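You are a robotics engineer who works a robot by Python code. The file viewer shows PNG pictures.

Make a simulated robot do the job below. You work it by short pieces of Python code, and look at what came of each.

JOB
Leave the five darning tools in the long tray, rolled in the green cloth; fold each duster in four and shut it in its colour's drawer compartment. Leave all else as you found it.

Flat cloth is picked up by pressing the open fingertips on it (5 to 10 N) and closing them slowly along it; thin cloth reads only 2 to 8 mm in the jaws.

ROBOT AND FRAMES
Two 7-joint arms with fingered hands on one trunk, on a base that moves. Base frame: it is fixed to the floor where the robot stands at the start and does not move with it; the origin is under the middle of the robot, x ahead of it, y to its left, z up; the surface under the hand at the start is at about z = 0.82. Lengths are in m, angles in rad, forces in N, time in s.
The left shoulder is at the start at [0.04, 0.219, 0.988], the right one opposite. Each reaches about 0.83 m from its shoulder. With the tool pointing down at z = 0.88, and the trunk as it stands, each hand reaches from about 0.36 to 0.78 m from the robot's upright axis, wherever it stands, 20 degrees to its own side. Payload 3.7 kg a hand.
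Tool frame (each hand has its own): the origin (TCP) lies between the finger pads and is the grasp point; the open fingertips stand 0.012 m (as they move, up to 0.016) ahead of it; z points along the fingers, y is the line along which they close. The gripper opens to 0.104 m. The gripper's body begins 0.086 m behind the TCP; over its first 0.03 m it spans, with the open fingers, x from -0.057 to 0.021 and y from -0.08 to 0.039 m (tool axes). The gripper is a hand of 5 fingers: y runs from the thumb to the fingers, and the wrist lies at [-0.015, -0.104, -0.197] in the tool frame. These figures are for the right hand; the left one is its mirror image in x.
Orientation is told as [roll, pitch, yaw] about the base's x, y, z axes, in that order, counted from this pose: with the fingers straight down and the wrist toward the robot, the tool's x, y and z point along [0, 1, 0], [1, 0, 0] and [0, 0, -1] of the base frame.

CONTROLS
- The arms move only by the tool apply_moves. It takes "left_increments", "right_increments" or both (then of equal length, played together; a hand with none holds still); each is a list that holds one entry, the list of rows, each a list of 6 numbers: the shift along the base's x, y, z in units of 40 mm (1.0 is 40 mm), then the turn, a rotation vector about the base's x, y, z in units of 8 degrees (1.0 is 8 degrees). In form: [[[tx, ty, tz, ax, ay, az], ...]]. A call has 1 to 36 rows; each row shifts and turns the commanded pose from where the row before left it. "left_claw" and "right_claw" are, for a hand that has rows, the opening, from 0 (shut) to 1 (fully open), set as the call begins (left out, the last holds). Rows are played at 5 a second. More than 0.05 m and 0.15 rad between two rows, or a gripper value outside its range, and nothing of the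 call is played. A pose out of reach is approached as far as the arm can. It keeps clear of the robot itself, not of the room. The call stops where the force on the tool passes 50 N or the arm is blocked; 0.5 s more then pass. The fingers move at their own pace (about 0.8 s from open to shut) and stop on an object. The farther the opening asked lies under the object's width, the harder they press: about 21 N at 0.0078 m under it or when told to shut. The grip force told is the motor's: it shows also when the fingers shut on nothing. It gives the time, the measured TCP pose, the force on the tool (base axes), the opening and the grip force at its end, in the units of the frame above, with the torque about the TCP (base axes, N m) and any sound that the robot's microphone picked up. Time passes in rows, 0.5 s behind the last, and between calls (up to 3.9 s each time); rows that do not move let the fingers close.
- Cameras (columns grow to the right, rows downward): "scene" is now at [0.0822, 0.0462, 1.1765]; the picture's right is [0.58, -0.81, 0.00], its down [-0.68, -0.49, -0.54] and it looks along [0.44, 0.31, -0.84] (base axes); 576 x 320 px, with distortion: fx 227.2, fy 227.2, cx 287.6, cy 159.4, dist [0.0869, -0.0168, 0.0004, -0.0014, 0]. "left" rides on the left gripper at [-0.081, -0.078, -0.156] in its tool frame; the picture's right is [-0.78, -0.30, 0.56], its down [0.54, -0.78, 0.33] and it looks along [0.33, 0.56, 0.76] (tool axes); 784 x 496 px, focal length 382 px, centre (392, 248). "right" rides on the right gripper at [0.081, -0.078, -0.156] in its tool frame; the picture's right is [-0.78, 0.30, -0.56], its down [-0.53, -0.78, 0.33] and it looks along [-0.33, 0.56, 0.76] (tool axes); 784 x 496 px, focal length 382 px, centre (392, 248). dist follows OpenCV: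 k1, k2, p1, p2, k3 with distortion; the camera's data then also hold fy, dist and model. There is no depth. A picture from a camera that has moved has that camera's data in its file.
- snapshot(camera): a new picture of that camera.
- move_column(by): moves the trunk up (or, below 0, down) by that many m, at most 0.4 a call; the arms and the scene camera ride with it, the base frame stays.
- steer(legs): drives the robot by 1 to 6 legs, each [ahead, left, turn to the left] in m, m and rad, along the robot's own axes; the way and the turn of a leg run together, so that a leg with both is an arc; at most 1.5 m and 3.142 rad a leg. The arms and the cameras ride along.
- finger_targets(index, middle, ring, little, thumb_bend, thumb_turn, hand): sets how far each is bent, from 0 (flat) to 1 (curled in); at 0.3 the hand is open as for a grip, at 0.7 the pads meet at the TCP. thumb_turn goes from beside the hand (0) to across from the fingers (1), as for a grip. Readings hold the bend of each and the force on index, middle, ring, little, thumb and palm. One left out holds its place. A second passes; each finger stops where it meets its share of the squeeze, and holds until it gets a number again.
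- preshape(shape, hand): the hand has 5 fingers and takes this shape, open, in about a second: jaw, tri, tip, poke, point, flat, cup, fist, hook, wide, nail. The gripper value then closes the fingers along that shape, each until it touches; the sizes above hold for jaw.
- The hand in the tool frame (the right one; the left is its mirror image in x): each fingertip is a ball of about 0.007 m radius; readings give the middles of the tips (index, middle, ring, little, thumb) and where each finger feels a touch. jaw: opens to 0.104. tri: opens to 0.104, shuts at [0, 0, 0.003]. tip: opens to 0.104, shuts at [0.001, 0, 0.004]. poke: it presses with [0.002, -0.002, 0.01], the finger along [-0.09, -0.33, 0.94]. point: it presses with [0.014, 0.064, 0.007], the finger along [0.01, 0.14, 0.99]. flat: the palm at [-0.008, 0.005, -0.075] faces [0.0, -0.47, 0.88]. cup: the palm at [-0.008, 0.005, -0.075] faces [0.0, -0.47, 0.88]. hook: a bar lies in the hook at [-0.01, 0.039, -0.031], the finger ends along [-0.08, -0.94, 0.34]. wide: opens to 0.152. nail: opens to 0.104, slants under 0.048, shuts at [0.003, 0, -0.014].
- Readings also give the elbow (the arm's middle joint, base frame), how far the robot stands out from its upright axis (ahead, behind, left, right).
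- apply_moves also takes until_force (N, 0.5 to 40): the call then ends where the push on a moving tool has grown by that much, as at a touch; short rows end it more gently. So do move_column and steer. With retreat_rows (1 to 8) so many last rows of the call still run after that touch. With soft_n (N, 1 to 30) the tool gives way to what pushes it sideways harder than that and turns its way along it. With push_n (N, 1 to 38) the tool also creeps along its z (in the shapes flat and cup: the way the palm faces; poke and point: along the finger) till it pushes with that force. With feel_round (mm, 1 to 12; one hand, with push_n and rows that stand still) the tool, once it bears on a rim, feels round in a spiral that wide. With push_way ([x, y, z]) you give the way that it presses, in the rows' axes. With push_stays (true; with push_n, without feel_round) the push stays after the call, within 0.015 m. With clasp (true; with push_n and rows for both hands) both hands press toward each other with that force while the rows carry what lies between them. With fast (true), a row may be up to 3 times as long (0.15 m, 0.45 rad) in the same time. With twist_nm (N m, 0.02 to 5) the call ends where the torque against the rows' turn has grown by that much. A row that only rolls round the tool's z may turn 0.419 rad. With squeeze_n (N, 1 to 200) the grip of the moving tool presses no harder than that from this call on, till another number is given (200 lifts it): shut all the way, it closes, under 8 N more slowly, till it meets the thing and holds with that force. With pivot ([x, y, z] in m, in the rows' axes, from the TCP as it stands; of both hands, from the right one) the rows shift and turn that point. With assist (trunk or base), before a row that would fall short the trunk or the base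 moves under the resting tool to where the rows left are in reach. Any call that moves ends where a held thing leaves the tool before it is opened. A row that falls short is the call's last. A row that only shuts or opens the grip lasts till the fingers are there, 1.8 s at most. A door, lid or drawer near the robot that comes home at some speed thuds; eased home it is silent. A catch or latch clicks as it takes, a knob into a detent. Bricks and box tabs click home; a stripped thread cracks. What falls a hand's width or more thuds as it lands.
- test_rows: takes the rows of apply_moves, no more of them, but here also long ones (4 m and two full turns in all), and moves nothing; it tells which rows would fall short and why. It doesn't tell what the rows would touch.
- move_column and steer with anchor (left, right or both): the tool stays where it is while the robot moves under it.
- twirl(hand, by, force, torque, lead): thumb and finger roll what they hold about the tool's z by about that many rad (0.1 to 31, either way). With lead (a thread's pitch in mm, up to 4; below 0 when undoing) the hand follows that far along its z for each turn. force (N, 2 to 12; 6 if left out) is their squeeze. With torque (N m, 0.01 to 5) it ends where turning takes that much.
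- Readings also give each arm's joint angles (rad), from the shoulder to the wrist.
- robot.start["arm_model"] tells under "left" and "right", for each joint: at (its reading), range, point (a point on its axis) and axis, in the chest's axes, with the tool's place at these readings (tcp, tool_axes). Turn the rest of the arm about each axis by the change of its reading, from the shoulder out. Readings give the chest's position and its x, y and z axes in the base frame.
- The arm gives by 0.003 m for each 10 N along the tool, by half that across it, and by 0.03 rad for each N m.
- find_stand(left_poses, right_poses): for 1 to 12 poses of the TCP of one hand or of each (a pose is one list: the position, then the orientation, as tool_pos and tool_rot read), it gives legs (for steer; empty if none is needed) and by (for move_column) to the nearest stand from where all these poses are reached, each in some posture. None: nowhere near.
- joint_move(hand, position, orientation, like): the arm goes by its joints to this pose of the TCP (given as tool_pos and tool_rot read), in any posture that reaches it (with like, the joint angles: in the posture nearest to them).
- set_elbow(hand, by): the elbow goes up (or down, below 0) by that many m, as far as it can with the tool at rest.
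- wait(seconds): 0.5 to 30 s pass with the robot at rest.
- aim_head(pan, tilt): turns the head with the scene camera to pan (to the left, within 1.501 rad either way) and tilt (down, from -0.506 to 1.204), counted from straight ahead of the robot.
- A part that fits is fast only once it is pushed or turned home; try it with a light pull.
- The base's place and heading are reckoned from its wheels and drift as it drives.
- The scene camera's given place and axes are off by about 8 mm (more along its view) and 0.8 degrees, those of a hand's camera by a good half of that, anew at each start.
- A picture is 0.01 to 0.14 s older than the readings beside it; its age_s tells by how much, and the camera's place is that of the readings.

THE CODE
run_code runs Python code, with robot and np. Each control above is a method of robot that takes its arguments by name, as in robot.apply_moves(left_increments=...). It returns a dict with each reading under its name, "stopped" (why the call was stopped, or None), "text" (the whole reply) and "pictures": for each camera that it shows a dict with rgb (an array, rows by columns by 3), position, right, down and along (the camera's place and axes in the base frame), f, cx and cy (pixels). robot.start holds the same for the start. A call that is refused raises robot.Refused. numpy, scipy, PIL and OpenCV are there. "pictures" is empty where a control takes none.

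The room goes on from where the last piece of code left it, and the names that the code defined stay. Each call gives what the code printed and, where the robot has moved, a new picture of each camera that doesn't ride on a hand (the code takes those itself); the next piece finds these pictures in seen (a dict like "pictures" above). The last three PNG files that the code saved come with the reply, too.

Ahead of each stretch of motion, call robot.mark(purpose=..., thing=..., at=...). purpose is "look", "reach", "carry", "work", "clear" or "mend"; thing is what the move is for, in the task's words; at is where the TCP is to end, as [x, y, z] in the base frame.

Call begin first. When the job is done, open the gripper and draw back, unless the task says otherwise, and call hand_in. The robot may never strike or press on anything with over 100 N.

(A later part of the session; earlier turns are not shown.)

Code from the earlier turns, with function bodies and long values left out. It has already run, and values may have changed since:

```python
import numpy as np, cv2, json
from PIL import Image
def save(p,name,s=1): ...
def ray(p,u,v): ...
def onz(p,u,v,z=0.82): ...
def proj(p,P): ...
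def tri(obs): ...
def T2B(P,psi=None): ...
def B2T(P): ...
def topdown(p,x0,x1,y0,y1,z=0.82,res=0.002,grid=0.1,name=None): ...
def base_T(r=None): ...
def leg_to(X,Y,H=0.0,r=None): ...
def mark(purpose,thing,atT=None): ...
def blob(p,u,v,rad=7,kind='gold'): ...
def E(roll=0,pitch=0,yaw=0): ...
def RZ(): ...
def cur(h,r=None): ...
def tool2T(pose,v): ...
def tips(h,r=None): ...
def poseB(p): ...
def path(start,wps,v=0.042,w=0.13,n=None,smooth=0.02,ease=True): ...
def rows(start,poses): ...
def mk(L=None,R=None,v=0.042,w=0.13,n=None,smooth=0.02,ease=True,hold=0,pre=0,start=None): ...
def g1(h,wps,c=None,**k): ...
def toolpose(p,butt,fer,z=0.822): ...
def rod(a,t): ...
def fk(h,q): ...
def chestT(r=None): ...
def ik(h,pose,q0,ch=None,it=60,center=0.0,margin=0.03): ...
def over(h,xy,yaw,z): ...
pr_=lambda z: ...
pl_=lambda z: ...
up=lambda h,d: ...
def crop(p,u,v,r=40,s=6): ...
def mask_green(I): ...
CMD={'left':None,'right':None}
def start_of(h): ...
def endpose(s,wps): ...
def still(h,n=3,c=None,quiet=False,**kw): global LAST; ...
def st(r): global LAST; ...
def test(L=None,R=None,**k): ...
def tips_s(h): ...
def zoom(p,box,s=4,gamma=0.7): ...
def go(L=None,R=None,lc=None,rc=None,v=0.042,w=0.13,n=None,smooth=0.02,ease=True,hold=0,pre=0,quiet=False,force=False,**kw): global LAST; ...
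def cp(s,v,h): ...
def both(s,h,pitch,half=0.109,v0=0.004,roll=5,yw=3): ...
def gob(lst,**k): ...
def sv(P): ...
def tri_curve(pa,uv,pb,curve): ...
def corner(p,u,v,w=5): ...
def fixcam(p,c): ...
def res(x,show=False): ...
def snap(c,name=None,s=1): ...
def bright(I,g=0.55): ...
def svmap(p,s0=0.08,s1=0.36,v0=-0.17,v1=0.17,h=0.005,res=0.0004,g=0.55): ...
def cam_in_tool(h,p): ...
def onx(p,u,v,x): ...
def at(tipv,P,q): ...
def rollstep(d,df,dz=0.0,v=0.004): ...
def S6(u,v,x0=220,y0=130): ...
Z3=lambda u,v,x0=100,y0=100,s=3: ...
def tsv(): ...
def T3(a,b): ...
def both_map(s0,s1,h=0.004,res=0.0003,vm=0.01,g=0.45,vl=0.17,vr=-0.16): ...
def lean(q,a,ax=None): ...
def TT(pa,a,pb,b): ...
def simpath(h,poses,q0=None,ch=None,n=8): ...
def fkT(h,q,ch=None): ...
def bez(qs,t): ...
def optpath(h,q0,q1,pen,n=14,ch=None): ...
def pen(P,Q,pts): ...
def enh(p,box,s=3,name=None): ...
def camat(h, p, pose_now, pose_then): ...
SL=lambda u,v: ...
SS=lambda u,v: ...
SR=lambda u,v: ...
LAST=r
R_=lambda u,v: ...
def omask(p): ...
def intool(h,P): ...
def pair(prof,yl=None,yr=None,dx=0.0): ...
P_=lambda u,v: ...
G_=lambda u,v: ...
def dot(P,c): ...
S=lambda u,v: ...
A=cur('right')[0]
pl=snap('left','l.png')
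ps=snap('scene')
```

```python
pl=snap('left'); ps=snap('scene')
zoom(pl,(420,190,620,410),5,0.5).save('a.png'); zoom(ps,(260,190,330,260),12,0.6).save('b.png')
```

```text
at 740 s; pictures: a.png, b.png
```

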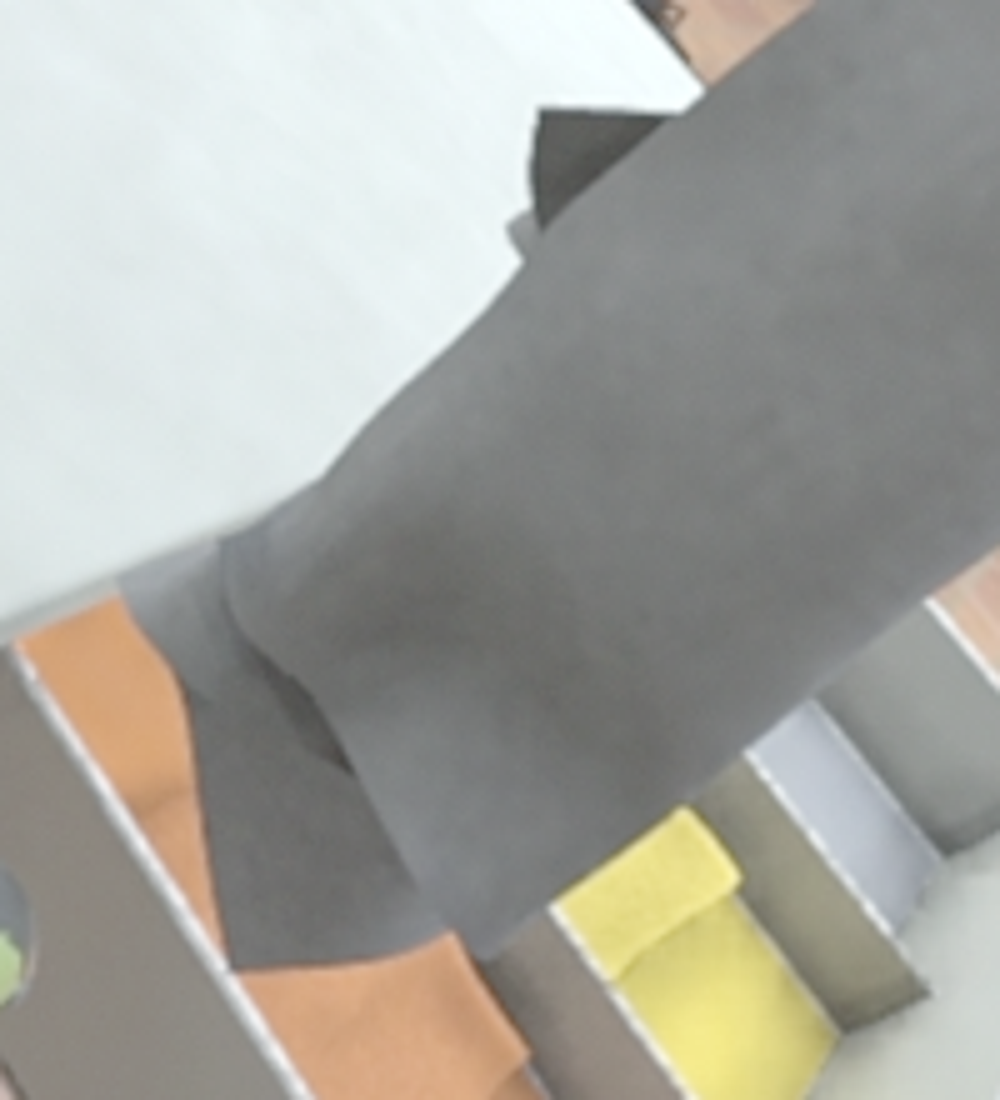

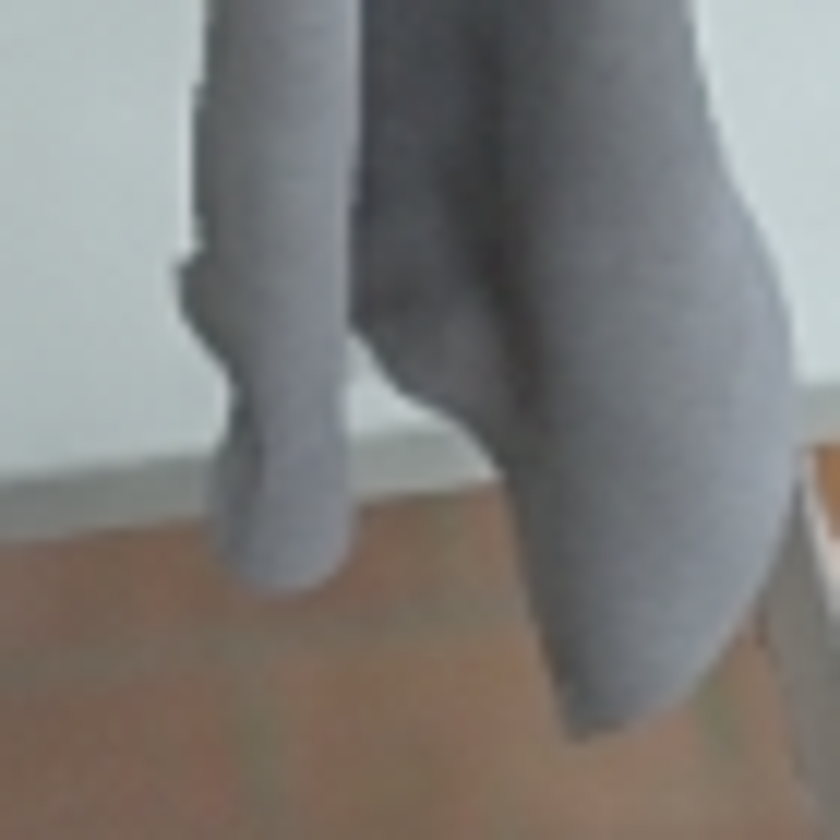

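```python
G,e=TT(pl,(464,298.6),ps,(274.2,211.7)); print('GR',G,e)
print('fold end',TT(pl,(516,381),ps,(283,239)),'GO',TT(pl,(466,383.3),ps,(307,251.3)))
pl0=pl
qL=E(-75,0,-52); zt=qL.apply([0,0,-1.])
Lw=[(G+[0,0,0.008]-0.05*zt,qL)]; print(Lw[0][0]); simpath('left',Lw)
go(L=Lw,lc=0.3,v=0.025,w=0.12,hold=2)
pl=snap('left','l.png'); ps=snap('scene'); zoom(pl,(360,200,560,420),5,0.5).save('a.png'); zoom(ps,(240,170,330,260),10,0.6).save('b.png')
```

```text
GR [0.3409 0.5969 0.9292] 0.0014
fold end (array([0.2737, 0.5849, 0.9173]), np.float64(0.0017)) GO (array([0.2831, 0.5235, 0.8309]), np.float64(0.0013))
[0.379  0.6266 0.9501]
[0.379 0.627 0.95 ] [ 0.89  0.18 -0.51  0.86  1.86 -1.58 -0.1 ] 0.0 elbow [0.18 0.89 0.99]
t=742.4 stop=None
 l T[0.3794 0.6248 0.9489] e[-75.1   0.2 -52. ] F[-0.1 -0.3  0.2] w=0.0317 g=0.0 ff=[0.0, 0.0, 0.0, 0.1, 0.1, 0.1]
 r T[0.3107 0.5587 1.1998] e[  0.   -4.1 150.1] F[ 0.1 -0.3 -0.4] w=0.0000 g=7.4 ff=[0.0, 0.0, 0.0, 0.0, 0.0, 0.0]
at 742 s; pictures: scene, l.png, a.png, b.png
```

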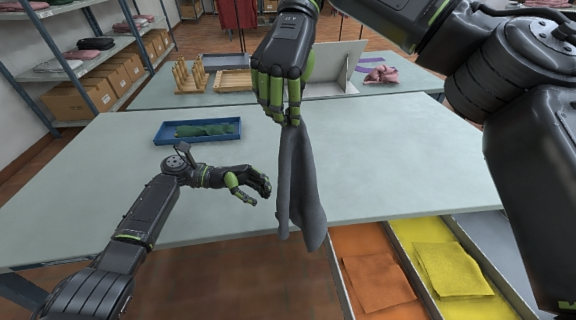

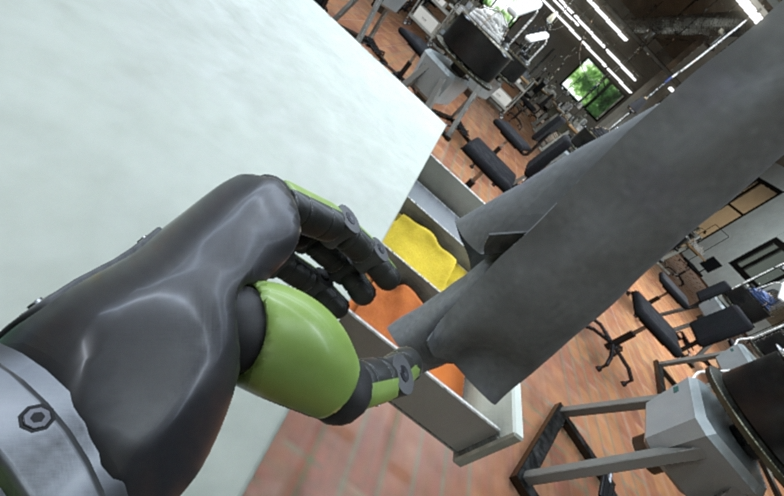

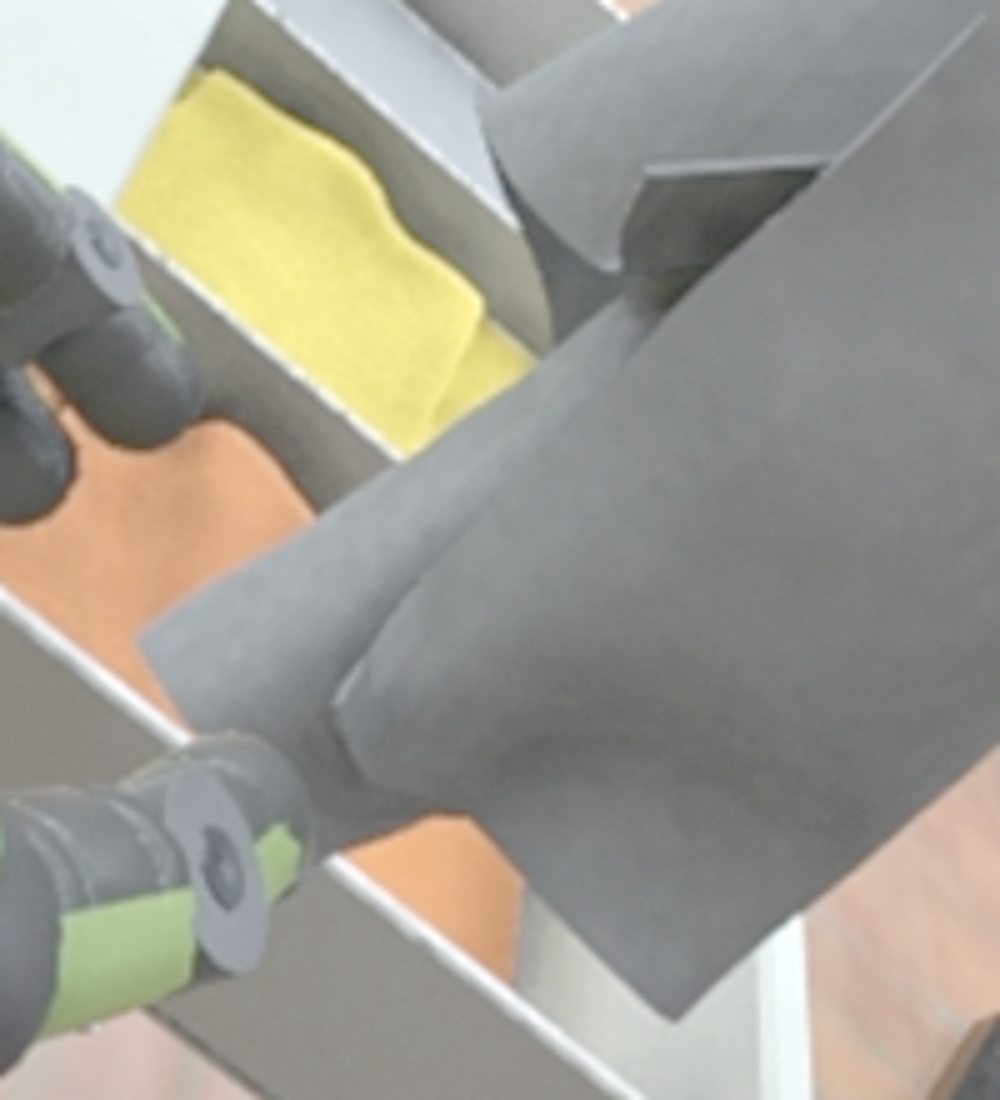

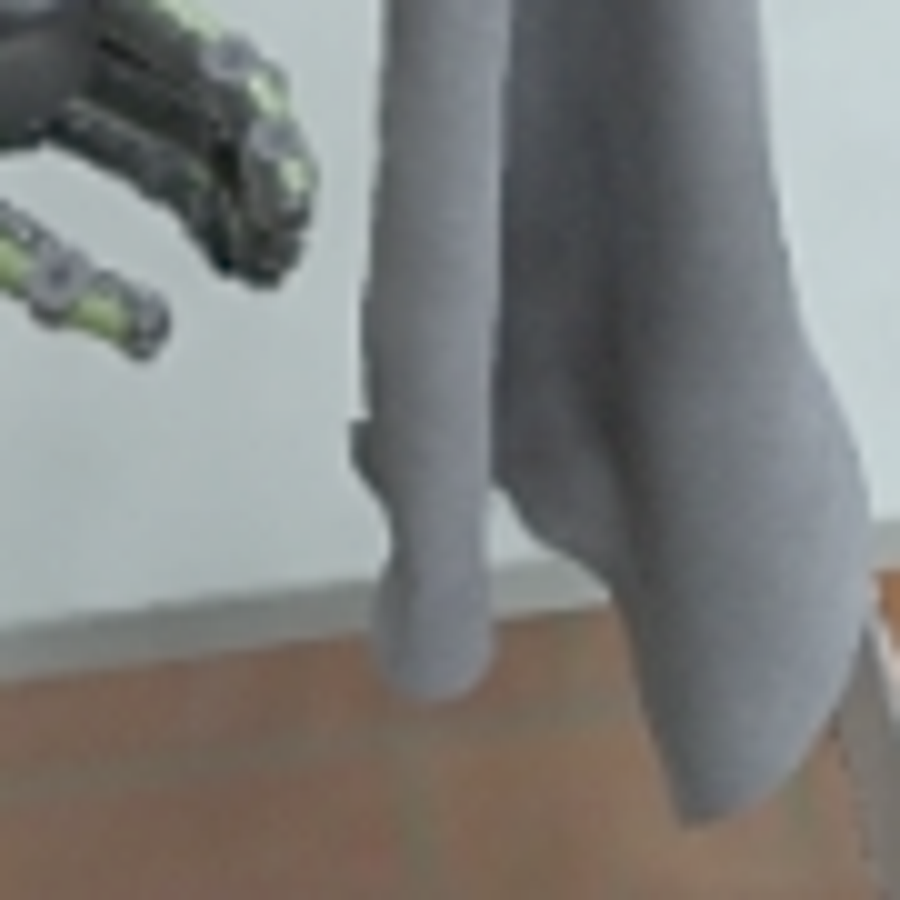

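```python
Z=lambda u,v:(360+u/5-0.4,200+v/5-0.4); Z0=lambda u,v:(420+u/5-0.4,190+v/5-0.4)
for n,a,b in[('GR',(335,708),(222,545)),('bend',(137,640),(118,588)),('GL',(645,172),(540,108)),('fold end',(675,1020),(480,958))]:
    P,e=TT(pl,Z(*a),pl0,Z0(*b)); print(n,P,e,intool('left',P))
print('GR w scene',TT(pl,Z(335,708),ps,(240+35-0.45,170+42.4-0.45)))
c0=[Z0(*x) for x in[(222,545),(270,515),(325,475),(380,415),(460,335),(525,260)]]
for uv in[(360,660),(410,590),(480,505),(560,425)]: P,e=tri_curve(pl,Z(*uv),pl0,c0); print('hemR',np.round(P,4),e,intool('left',P))
c0=[Z0(*x) for x in[(222,545),(225,590),(245,630),(300,680),(350,770),(420,890)]]
for uv in[(365,775),(420,800),(480,825),(560,910)]: P,e=tri_curve(pl,Z(*uv),pl0,c0); print('low hem',np.round(P,4),e,intool('left',P))
print(LAST['left_fingertips'])
```

```text
GR [0.3398 0.5969 0.9284] 0.0002 [ 0.0074 -0.0023  0.052 ]
bend [0.3484 0.562  0.8859] 0.0007 [0.0446 0.0306 0.0771]
GL [0.3614 0.5815 0.9997] 0.0002 [-0.0597  0.0228  0.0264]
fold end [0.2739 0.5944 0.921 ] 0.0004 [ 0.001  -0.0409  0.1056]
GR w scene (array([0.3407, 0.5962, 0.9294]), np.float64(0.0013))
hemR [0.3399 0.5909 0.932 ] 0.0 [0.003  0.0024 0.0546]
hemR [0.3401 0.5843 0.9402] 0.0 [-0.006   0.0077  0.0563]
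hemR [0.3423 0.5817 0.9545] 0.0 [-0.0198  0.011   0.0524]
hemR [0.344  0.5812 0.9694] 0.0 [-0.034   0.0125  0.0476]
low hem [0.3359 0.6066 0.9317] 0.0 [ 0.005  -0.0124  0.0484]
low hem [0.3212 0.5942 0.9231] 0.0 [ 0.0083 -0.0116  0.0691]
low hem [0.2996 0.5737 0.9089] 0.0 [ 0.0144 -0.0088  0.1015]
low hem [0.2867 0.5811 0.9119] 0.0 [ 0.0101 -0.0225  0.1061]
[[-0.0062, 0.0218, 0.0039], [0.0103, 0.023, 0.003], [0.0281, 0.0224, 0.001], [0.0419, 0.0252, -0.012], [0.0002, -0.0222, 0.0036]]
at 742 s; pictures: none, as the robot has not moved
```

```python
p,q=cur('left'); CMD['left']=None
tgt=tool2T((p,q),[-0.005,0.0,0.065]); print(tgt)
go(L=[(tgt,q)],v=0.014,hold=1,quiet=True)
pl=snap('left'); a=zoom(pl,(330,220,520,420),3,0.5)
mark('work','grey duster',tgt)
still('left',7,c=0,squeeze_n=7.6)
pl=snap('left'); b=zoom(pl,(330,220,520,420),3,0.5)
Image.fromarray(np.hstack([np.array(a),np.array(b)])).save('a.png')
```

```text
[0.3289 0.5853 0.937 ]
t=746.6 stop=None
 l T[0.3282 0.5868 0.9376] e[-75.1   0.3 -51.9] F[-0.  -0.1 -0.1] w=0.0000 g=7.6 ff=[0.1, 0.0, 0.0, 0.0, 0.0, 0.0]
 r T[0.3107 0.5586 1.1998] e[  0.   -4.1 150.1] F[ 0.1  0.1 -0.3] w=0.0000 g=7.3 ff=[0.1, 0.0, 0.0, 0.0, 0.0, 0.0]
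at 747 s; pictures: scene, a.png
```

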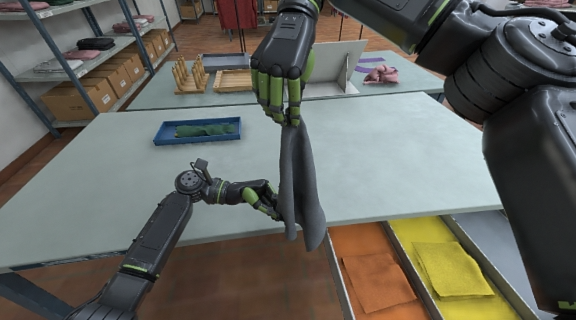

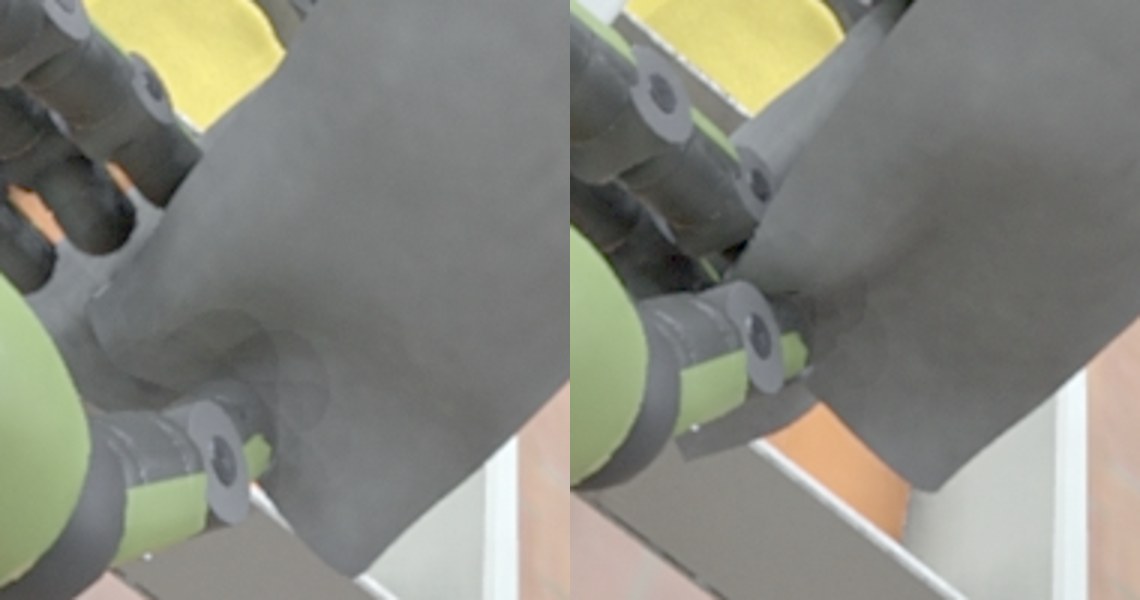

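```python
Lw=[(np.array([0.355,0.68,0.99]),E(-60,-3,-40)),(np.array([0.40,0.745,1.12]),E(-25,-12,-20))]
Rw=[(np.array([0.35,0.53,1.18]),E(0,-8,128)),(np.array([0.40,0.50,1.12]),E(0,-20,95))]
simpath('left',Lw); simpath('right',Rw)
a=mk(Lw,Rw,0.025,0.11,None,0.02,True,0,0)
dl=np.cumsum(np.array(a['left_increments'][0])[:,:3],0)*0.04+T2B(cur('left')[0]); dr=np.cumsum(np.array(a['right_increments'][0])[:,:3],0)*0.04+T2B(cur('right')[0])
print(np.round(np.linalg.norm(dl-dr,axis=1),3))
go(L=Lw,R=Rw,v=0.025,w=0.11,hold=2)
pl=snap('left','l.png'); pr=snap('right','r.png'); ps=snap('scene'); zoom(ps,(160,60,370,270),4,0.6).save('a.png')
```

```text
[0.355 0.68  0.99 ] [ 0.72  0.47 -0.45  1.51  1.74 -1.36  0.18] 0.0 elbow [0.13 0.98 0.97]
[0.4   0.745 1.12 ] [ 1.1   0.72 -0.57  1.89  1.27 -1.36  0.64] 0.0 elbow [0.15 1.05 1.07]
[0.35 0.53 1.18] [ 1.83  0.43 -1.37  1.03  2.45 -1.86 -1.31] 0.0 elbow [0.21 0.29 1.25]
[0.4  0.5  1.12] [ 1.53  0.7  -1.14  1.26  2.28 -1.44 -1.02] 0.0 elbow [0.18 0.22 1.17]
[0.261 0.253 0.245 0.241 0.24  0.237 0.229 0.222 0.219 0.22  0.225 0.233 0.242 0.245]
t=751.4 stop=None
 l T[0.3987 0.7454 1.1211] e[-25.  -11.9 -20. ] F[ 0.2 -0.3 -0. ] w=0.0000 g=7.8 ff=[0.0, 0.1, 0.0, 0.0, 0.0, 0.1]
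 r T[0.4015 0.5    1.1193] e[ -0.1 -19.9  95.3] F[-0.3  0.5 -0.1] w=0.0000 g=7.0 ff=[0.0, 0.0, 0.0, 0.0, 0.0, 0.0]
at 752 s; pictures: scene, l.png, r.png, a.png
```

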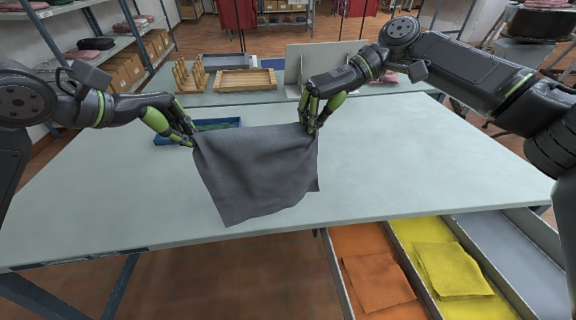

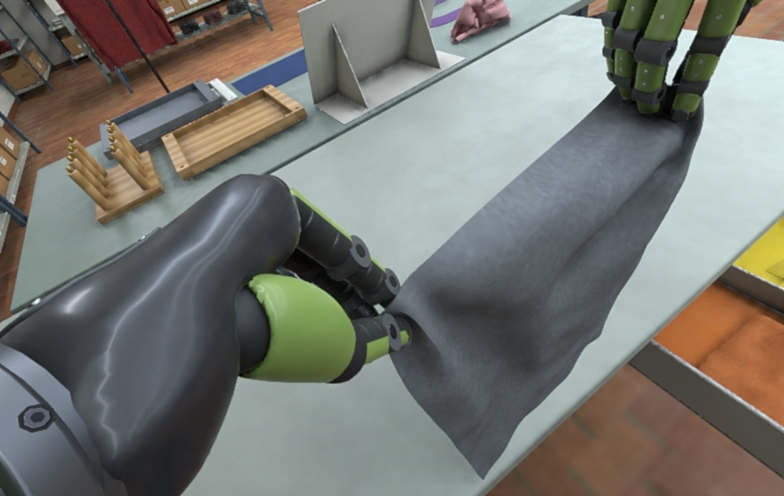

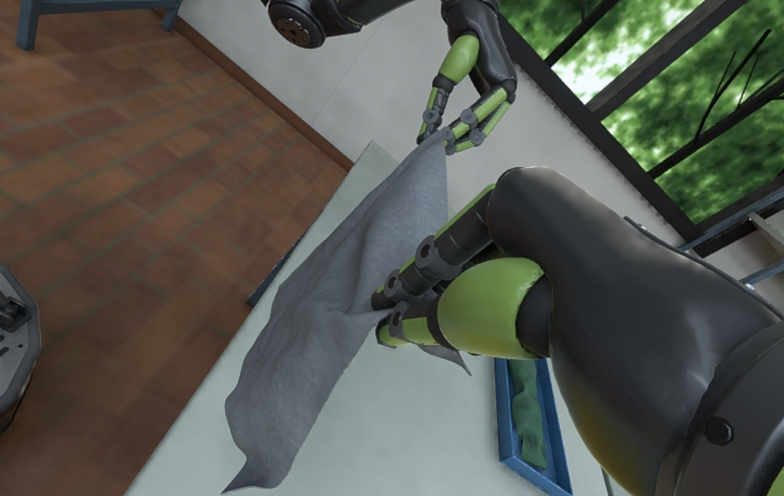

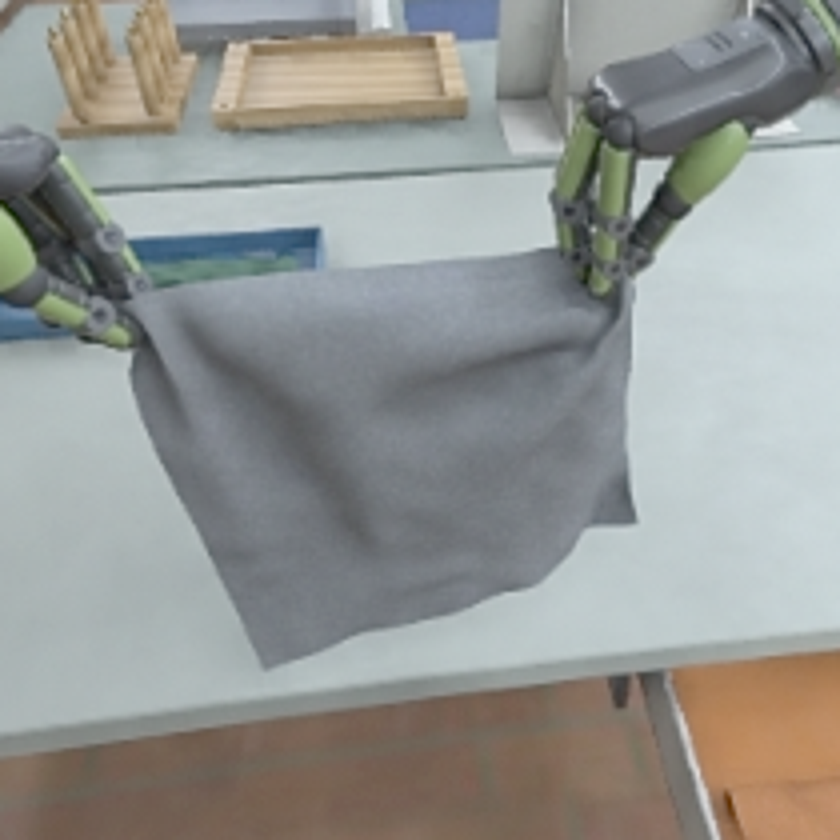

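```python
Lw=[(np.array([0.42,0.725,1.18]),E(-12,-16,-15)),(np.array([0.42,0.70,1.225]),E(-5,-20,-12))]
Rw=[(np.array([0.41,0.53,1.04]),E(0,-35,97)),(np.array([0.42,0.60,0.985]),E(0,-48,100))]
simpath('left',Lw); simpath('right',Rw)
go(L=Lw,R=Rw,v=0.022,w=0.11,hold=2)
pl=snap('left'); pr=snap('right','r.png'); ps=snap('scene'); zoom(ps,(170,50,370,260),4,0.6).save('a.png')
```

```text
[0.42  0.725 1.18 ] [ 1.4   0.61 -0.76  1.86  1.06 -1.51  0.79] 0.0 elbow [0.19 1.02 1.14]
[0.42  0.7   1.225] [ 1.68  0.57 -1.    1.83  1.02 -1.53  0.94] 0.0 elbow [0.2  1.   1.21]
[0.41 0.53 1.04] [ 1.2   0.63 -0.96  1.19  2.33 -1.37 -1.25] 0.0 elbow [0.18 0.23 1.08]
[0.42  0.6   0.985] [ 0.98  0.33 -0.67  0.95  2.19 -1.46 -1.42] 0.0 elbow [0.19 0.32 1.01]
t=754.9 stop=None
 l T[0.4189 0.7008 1.224 ] e[ -4.9 -19.8 -12.1] F[ 0.4 -1.8 -5. ] w=0.0000 g=7.4 ff=[0.0, 0.0, 0.0, 0.0, 0.0, 0.0]
 r T[0.4218 0.5993 0.9864] e[ -0.1 -48.4 100.4] F[-0.3  1.4  5.2] w=0.0000 g=7.2 ff=[0.1, 0.0, 0.0, 0.0, 0.0, 0.0]
at 756 s; pictures: scene, r.png, a.png
```

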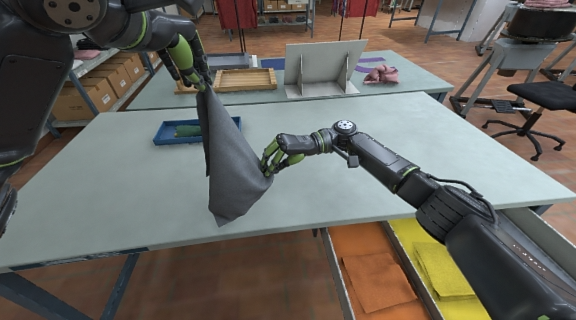

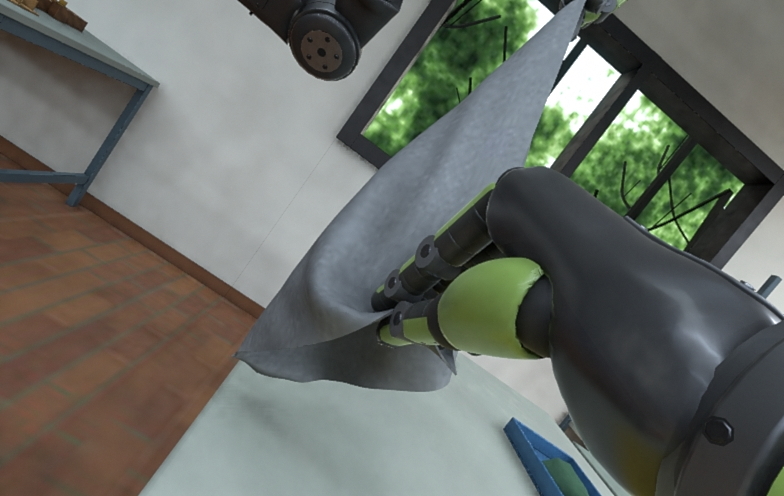

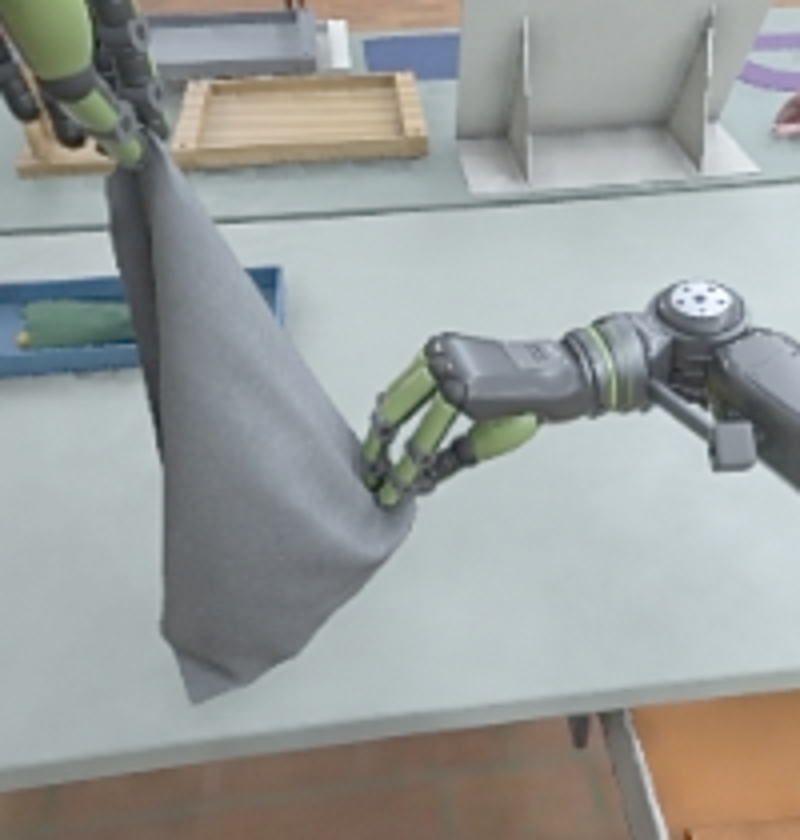

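```python
p,q=cur('right'); CMD['right']=None
mark('clear','grey duster',[0.42,0.5,0.96])
go(R=[(p+[0,0.012,0.006],q)],rc=0.35,v=0.01,hold=2,quiet=True)
Rw=[(np.array([0.42,0.555,0.995]),E(0,-48,95)),(np.array([0.43,0.51,0.975]),E(50,-15,30)),(np.array([0.44,0.51,0.96]),E(70,0,0))]
simpath('right',Rw)
go(R=Rw,rc=0.45,v=0.03,w=0.14,hold=3)
pr=snap('right','r.png'); ps=snap('scene'); zoom(ps,(170,50,330,260),4,0.6).save('a.png')
```

```text
[0.42  0.555 0.995] [ 0.92  0.45 -0.6   1.08  2.19 -1.43 -1.35] 0.0 elbow [0.17 0.28 1.01]
[0.43  0.51  0.975] [ 0.8   0.68 -0.62  1.4   1.91 -1.04 -0.14] 0.0 elbow [0.12 0.22 1.  ]
[0.44 0.51 0.96] [ 0.58  0.76 -0.61  1.64  1.66 -0.6   0.59] 0.0 elbow [0.07 0.2  0.98]
t=762.3 stop=None
 l T[0.4194 0.6997 1.2252] e[ -4.9 -19.9 -12.4] F[ 0.1  0.2 -0.2] w=0.0000 g=7.5 ff=[0.0, 0.0, 0.0, 0.0, 0.0, 0.0]
 r T[0.4389 0.5096 0.9589] e[69.8  0.2  0.2] F[-0.   0.1 -0. ] w=0.0451 g=0.1 ff=[0.0, 0.0, 0.1, 0.0, 0.0, 0.0]
at 763 s; pictures: scene, r.png, a.png
```

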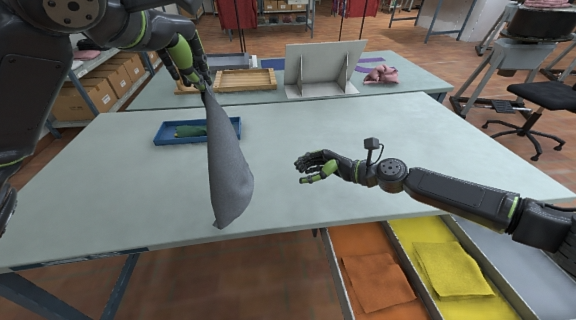

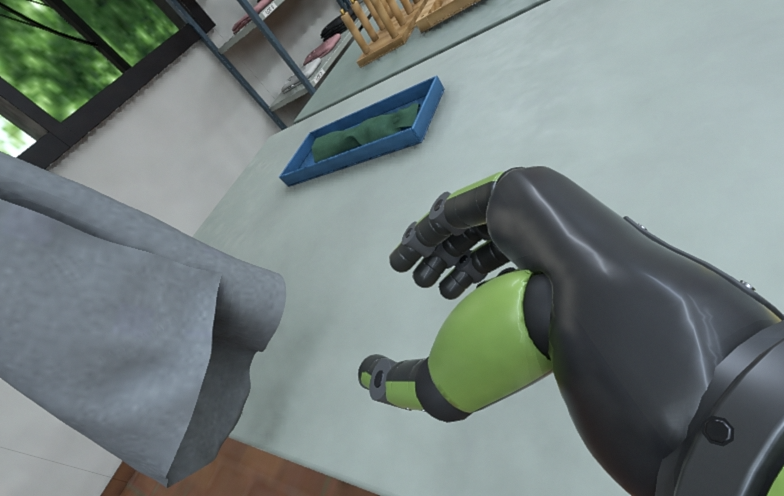

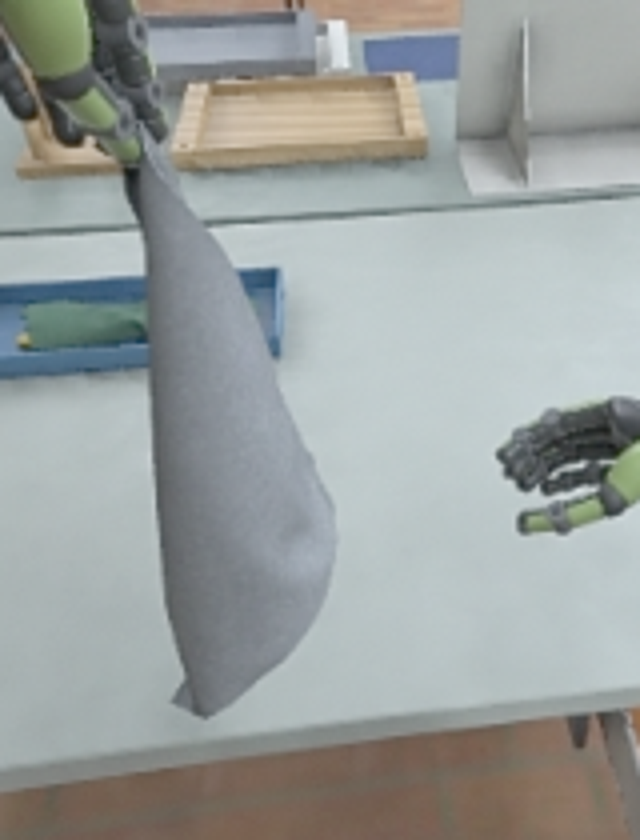

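```python
Lw=[(np.array([0.43,0.69,1.225]),E(0,-22,-92))]
mark('reach','grey duster',[0.44,0.62,0.96])
go(L=Lw,w=0.11,hold=6)
pr=snap('right','r.png'); ps=snap('scene'); zoom(ps,(170,50,330,260),4,0.6).save('a.png')
```

```text
t=767.8 stop=None
 l T[0.4297 0.69   1.2262] e[  0.  -21.7 -91.8] F[ 0.   0.1 -0.2] w=0.0000 g=7.5 ff=[0.0, 0.1, 0.0, 0.0, 0.0, 0.0]
 r T[0.4391 0.5096 0.9584] e[69.8  0.2  0.1] F[0.2 0.1 0. ] w=0.0451 g=0.0 ff=[0.1, 0.0, 0.0, 0.0, 0.0, 0.1]
at 768 s; pictures: scene, r.png, a.png
```

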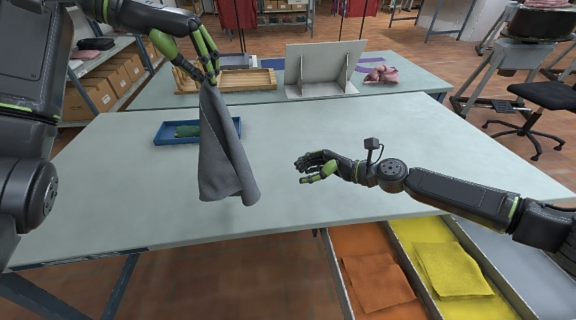

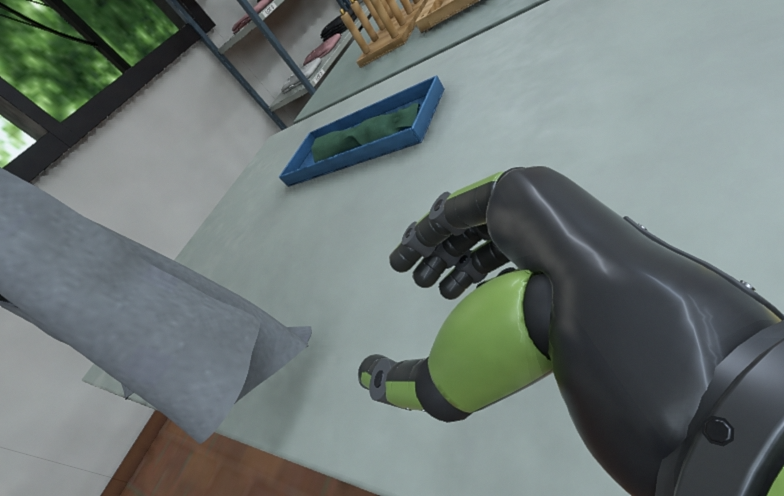

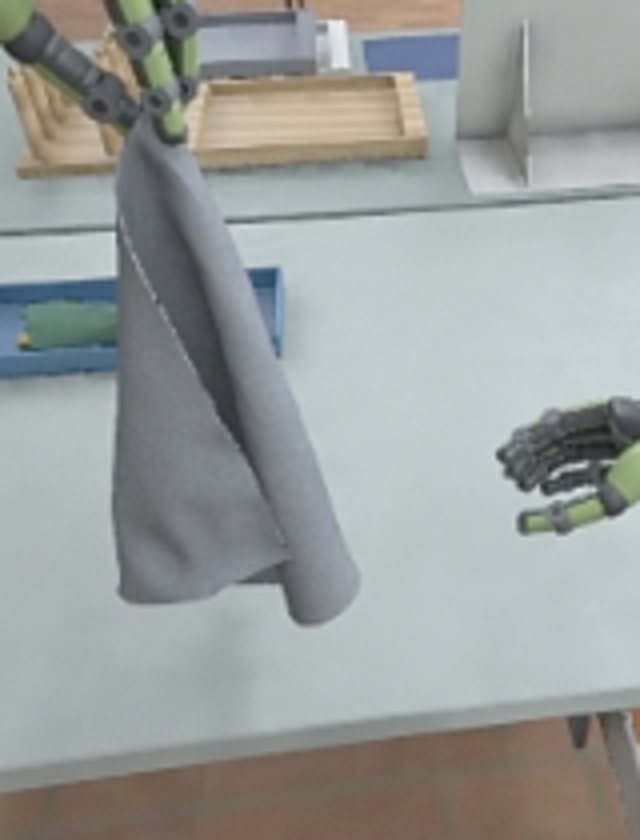

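```python
pr=snap('right','r.png'); ps=snap('scene'); pl=snap('left','l.png'); zoom(ps,(180,60,290,230),6,0.6).save('a.png')
```

```text
at 771 s; pictures: r.png, l.png, a.png
```

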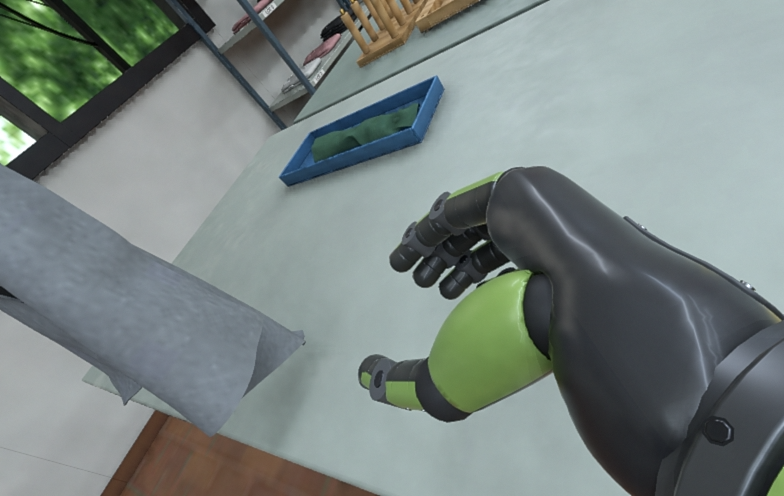

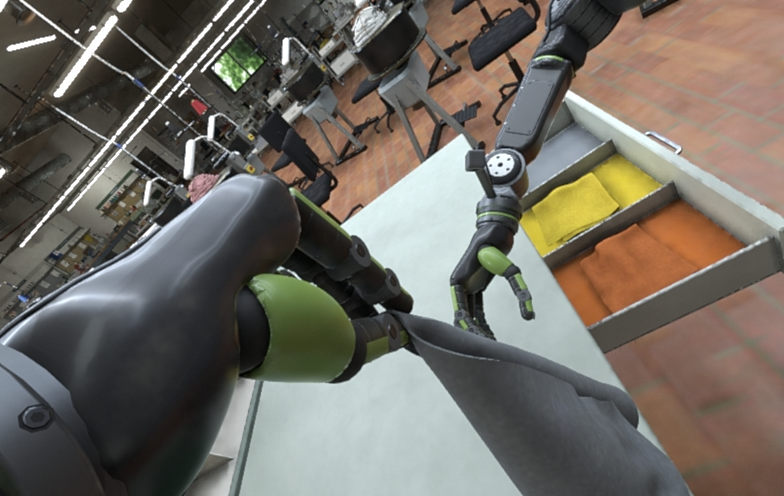

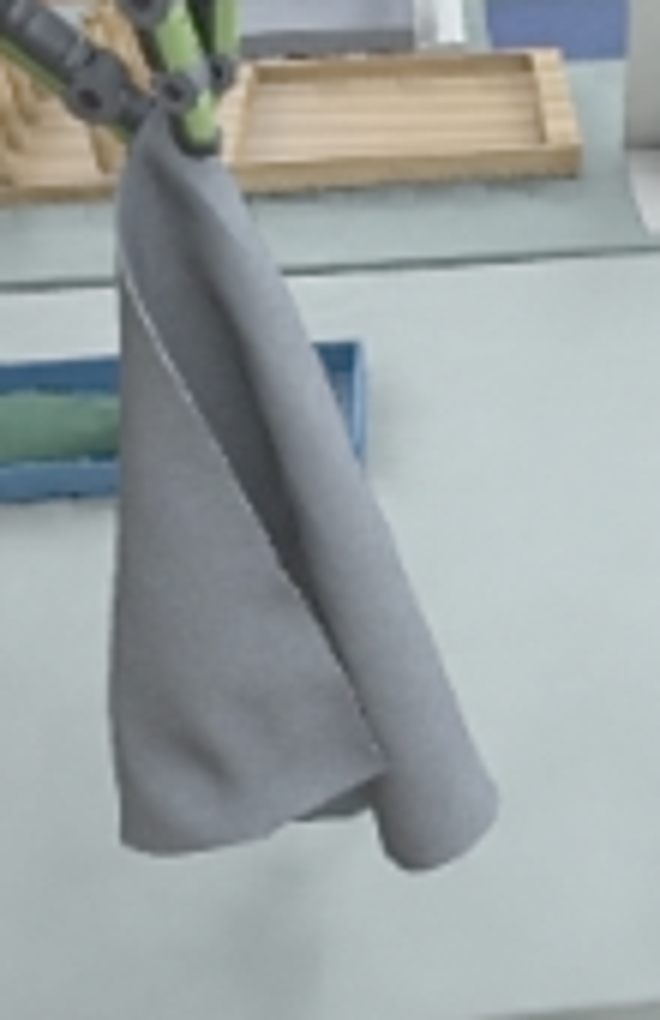

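```python
S=lambda u,v:(180+u/6-0.42,60+v/6-0.42)
zoom(pl,(540,350,720,496),5,0.5).save('a.png'); zoom(pr,(60,280,320,450),4,0.6).save('b.png')
print('G1 l+s',TT(pl,(610,402),ps,S(387,766)),'r+s',TT(pr,(125,404),ps,S(387,766)),'l+r',TT(pl,(610,402),pr,(125,404)))
print('fold end',TT(pr,(214,436),ps,S(420,870)))
print('left fold end r',TT(pr,(125,404),ps,S(135,850)))
```

```text
G1 l+s (array([0.3778, 0.6598, 0.9888]), np.float64(0.0003)) r+s (array([0.366 , 0.6577, 0.9932]), np.float64(0.0054)) l+r (array([0.3701, 0.6597, 0.9888]), np.float64(0.0078))
fold end (array([0.3662, 0.6519, 0.9333]), np.float64(0.0032))
left fold end r (array([0.369 , 0.757 , 0.9571]), np.float64(0.0072))
at 771 s; pictures: a.png, b.png
```

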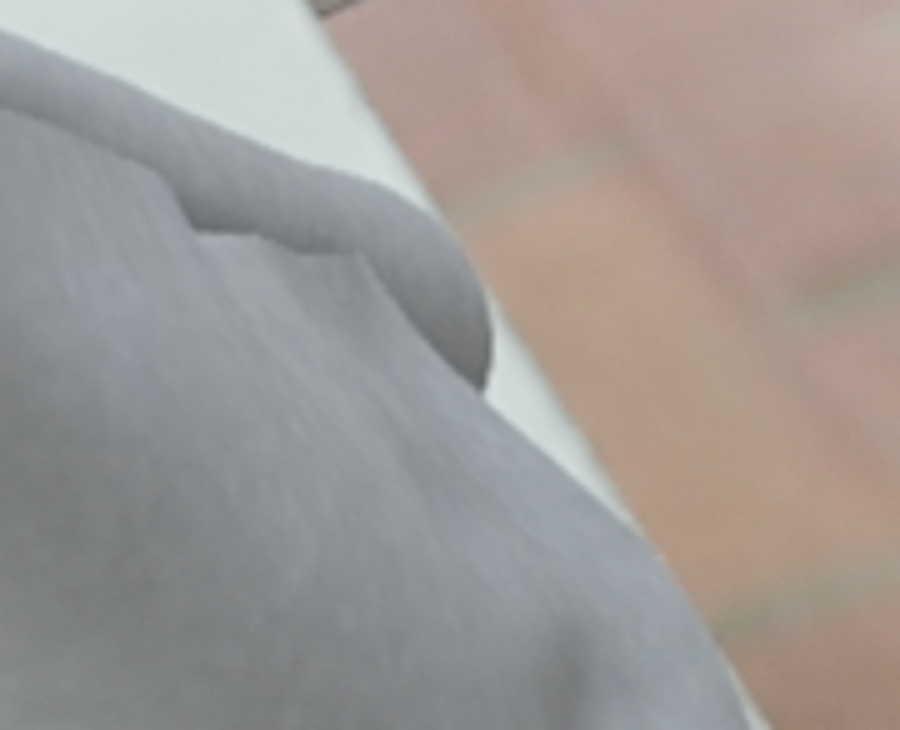

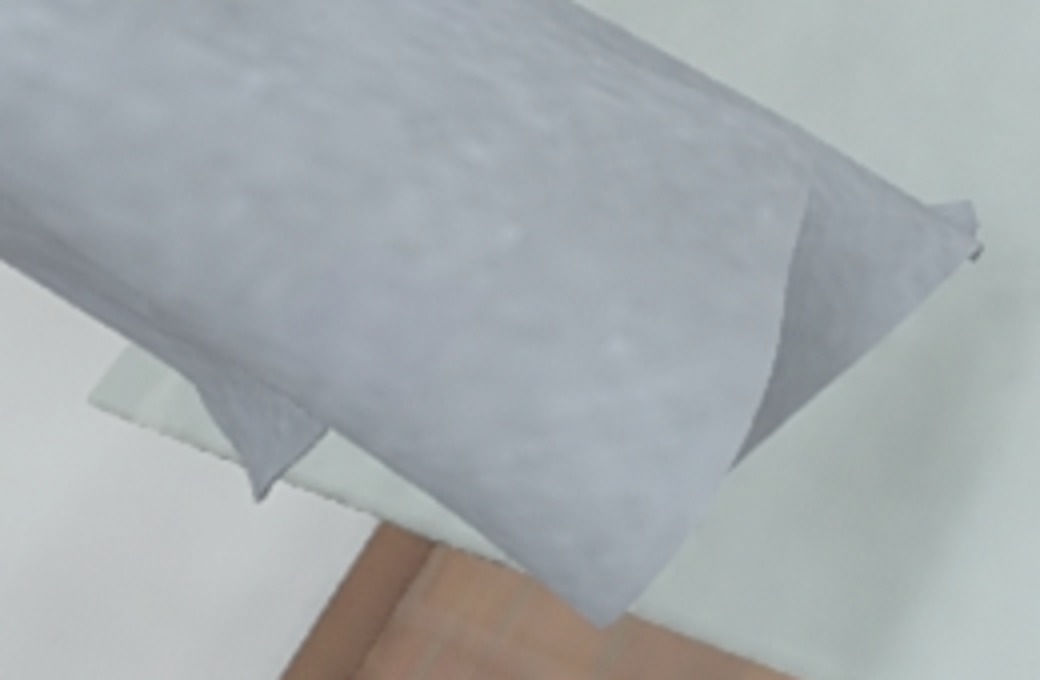

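```python
Lw=[(np.array([0.495,0.69,1.225]),E(0,-22,-80))]; Rw=[(np.array([0.405,0.585,1.05]),E(75,0,-28))]
simpath('left',Lw); simpath('right',Rw)
go(L=Lw,R=Rw,v=0.016,rc=0.35,hold=6)
robot.snapshot(camera='scene')
pr=snap('right','r.png'); ps=snap('scene'); pl=snap('left','l.png'); zoom(ps,(190,50,310,220),6,0.6).save('a.png')
```

```text
[0.495 0.69  1.225] [ 1.67  0.25 -0.71  0.69  1.76 -1.56 -0.85] 0.0 elbow [0.24 0.91 1.22]
[0.405 0.585 1.05 ] [ 1.92  0.68 -2.31  2.22  2.83  1.01  0.38] 0.0418 elbow [0.17 0.22 1.24]
t=775.6 stop=None
 l T[0.4946 0.6893 1.2255] e[  0.2 -21.8 -79.9] F[ 0.1  0.1 -0.2] w=0.0000 g=8.1 ff=[0.0, 0.0, 0.1, 0.0, 0.0, 0.0]
 r T[0.4033 0.5873 1.0472] e[ 75.    0.5 -27.7] F[-0.1 -0.1 -0.2] w=0.0361 g=0.0 ff=[0.0, 0.0, 0.0, 0.0, 0.0, 0.0]
at 776 s; pictures: scene, r.png, l.png, a.png
```

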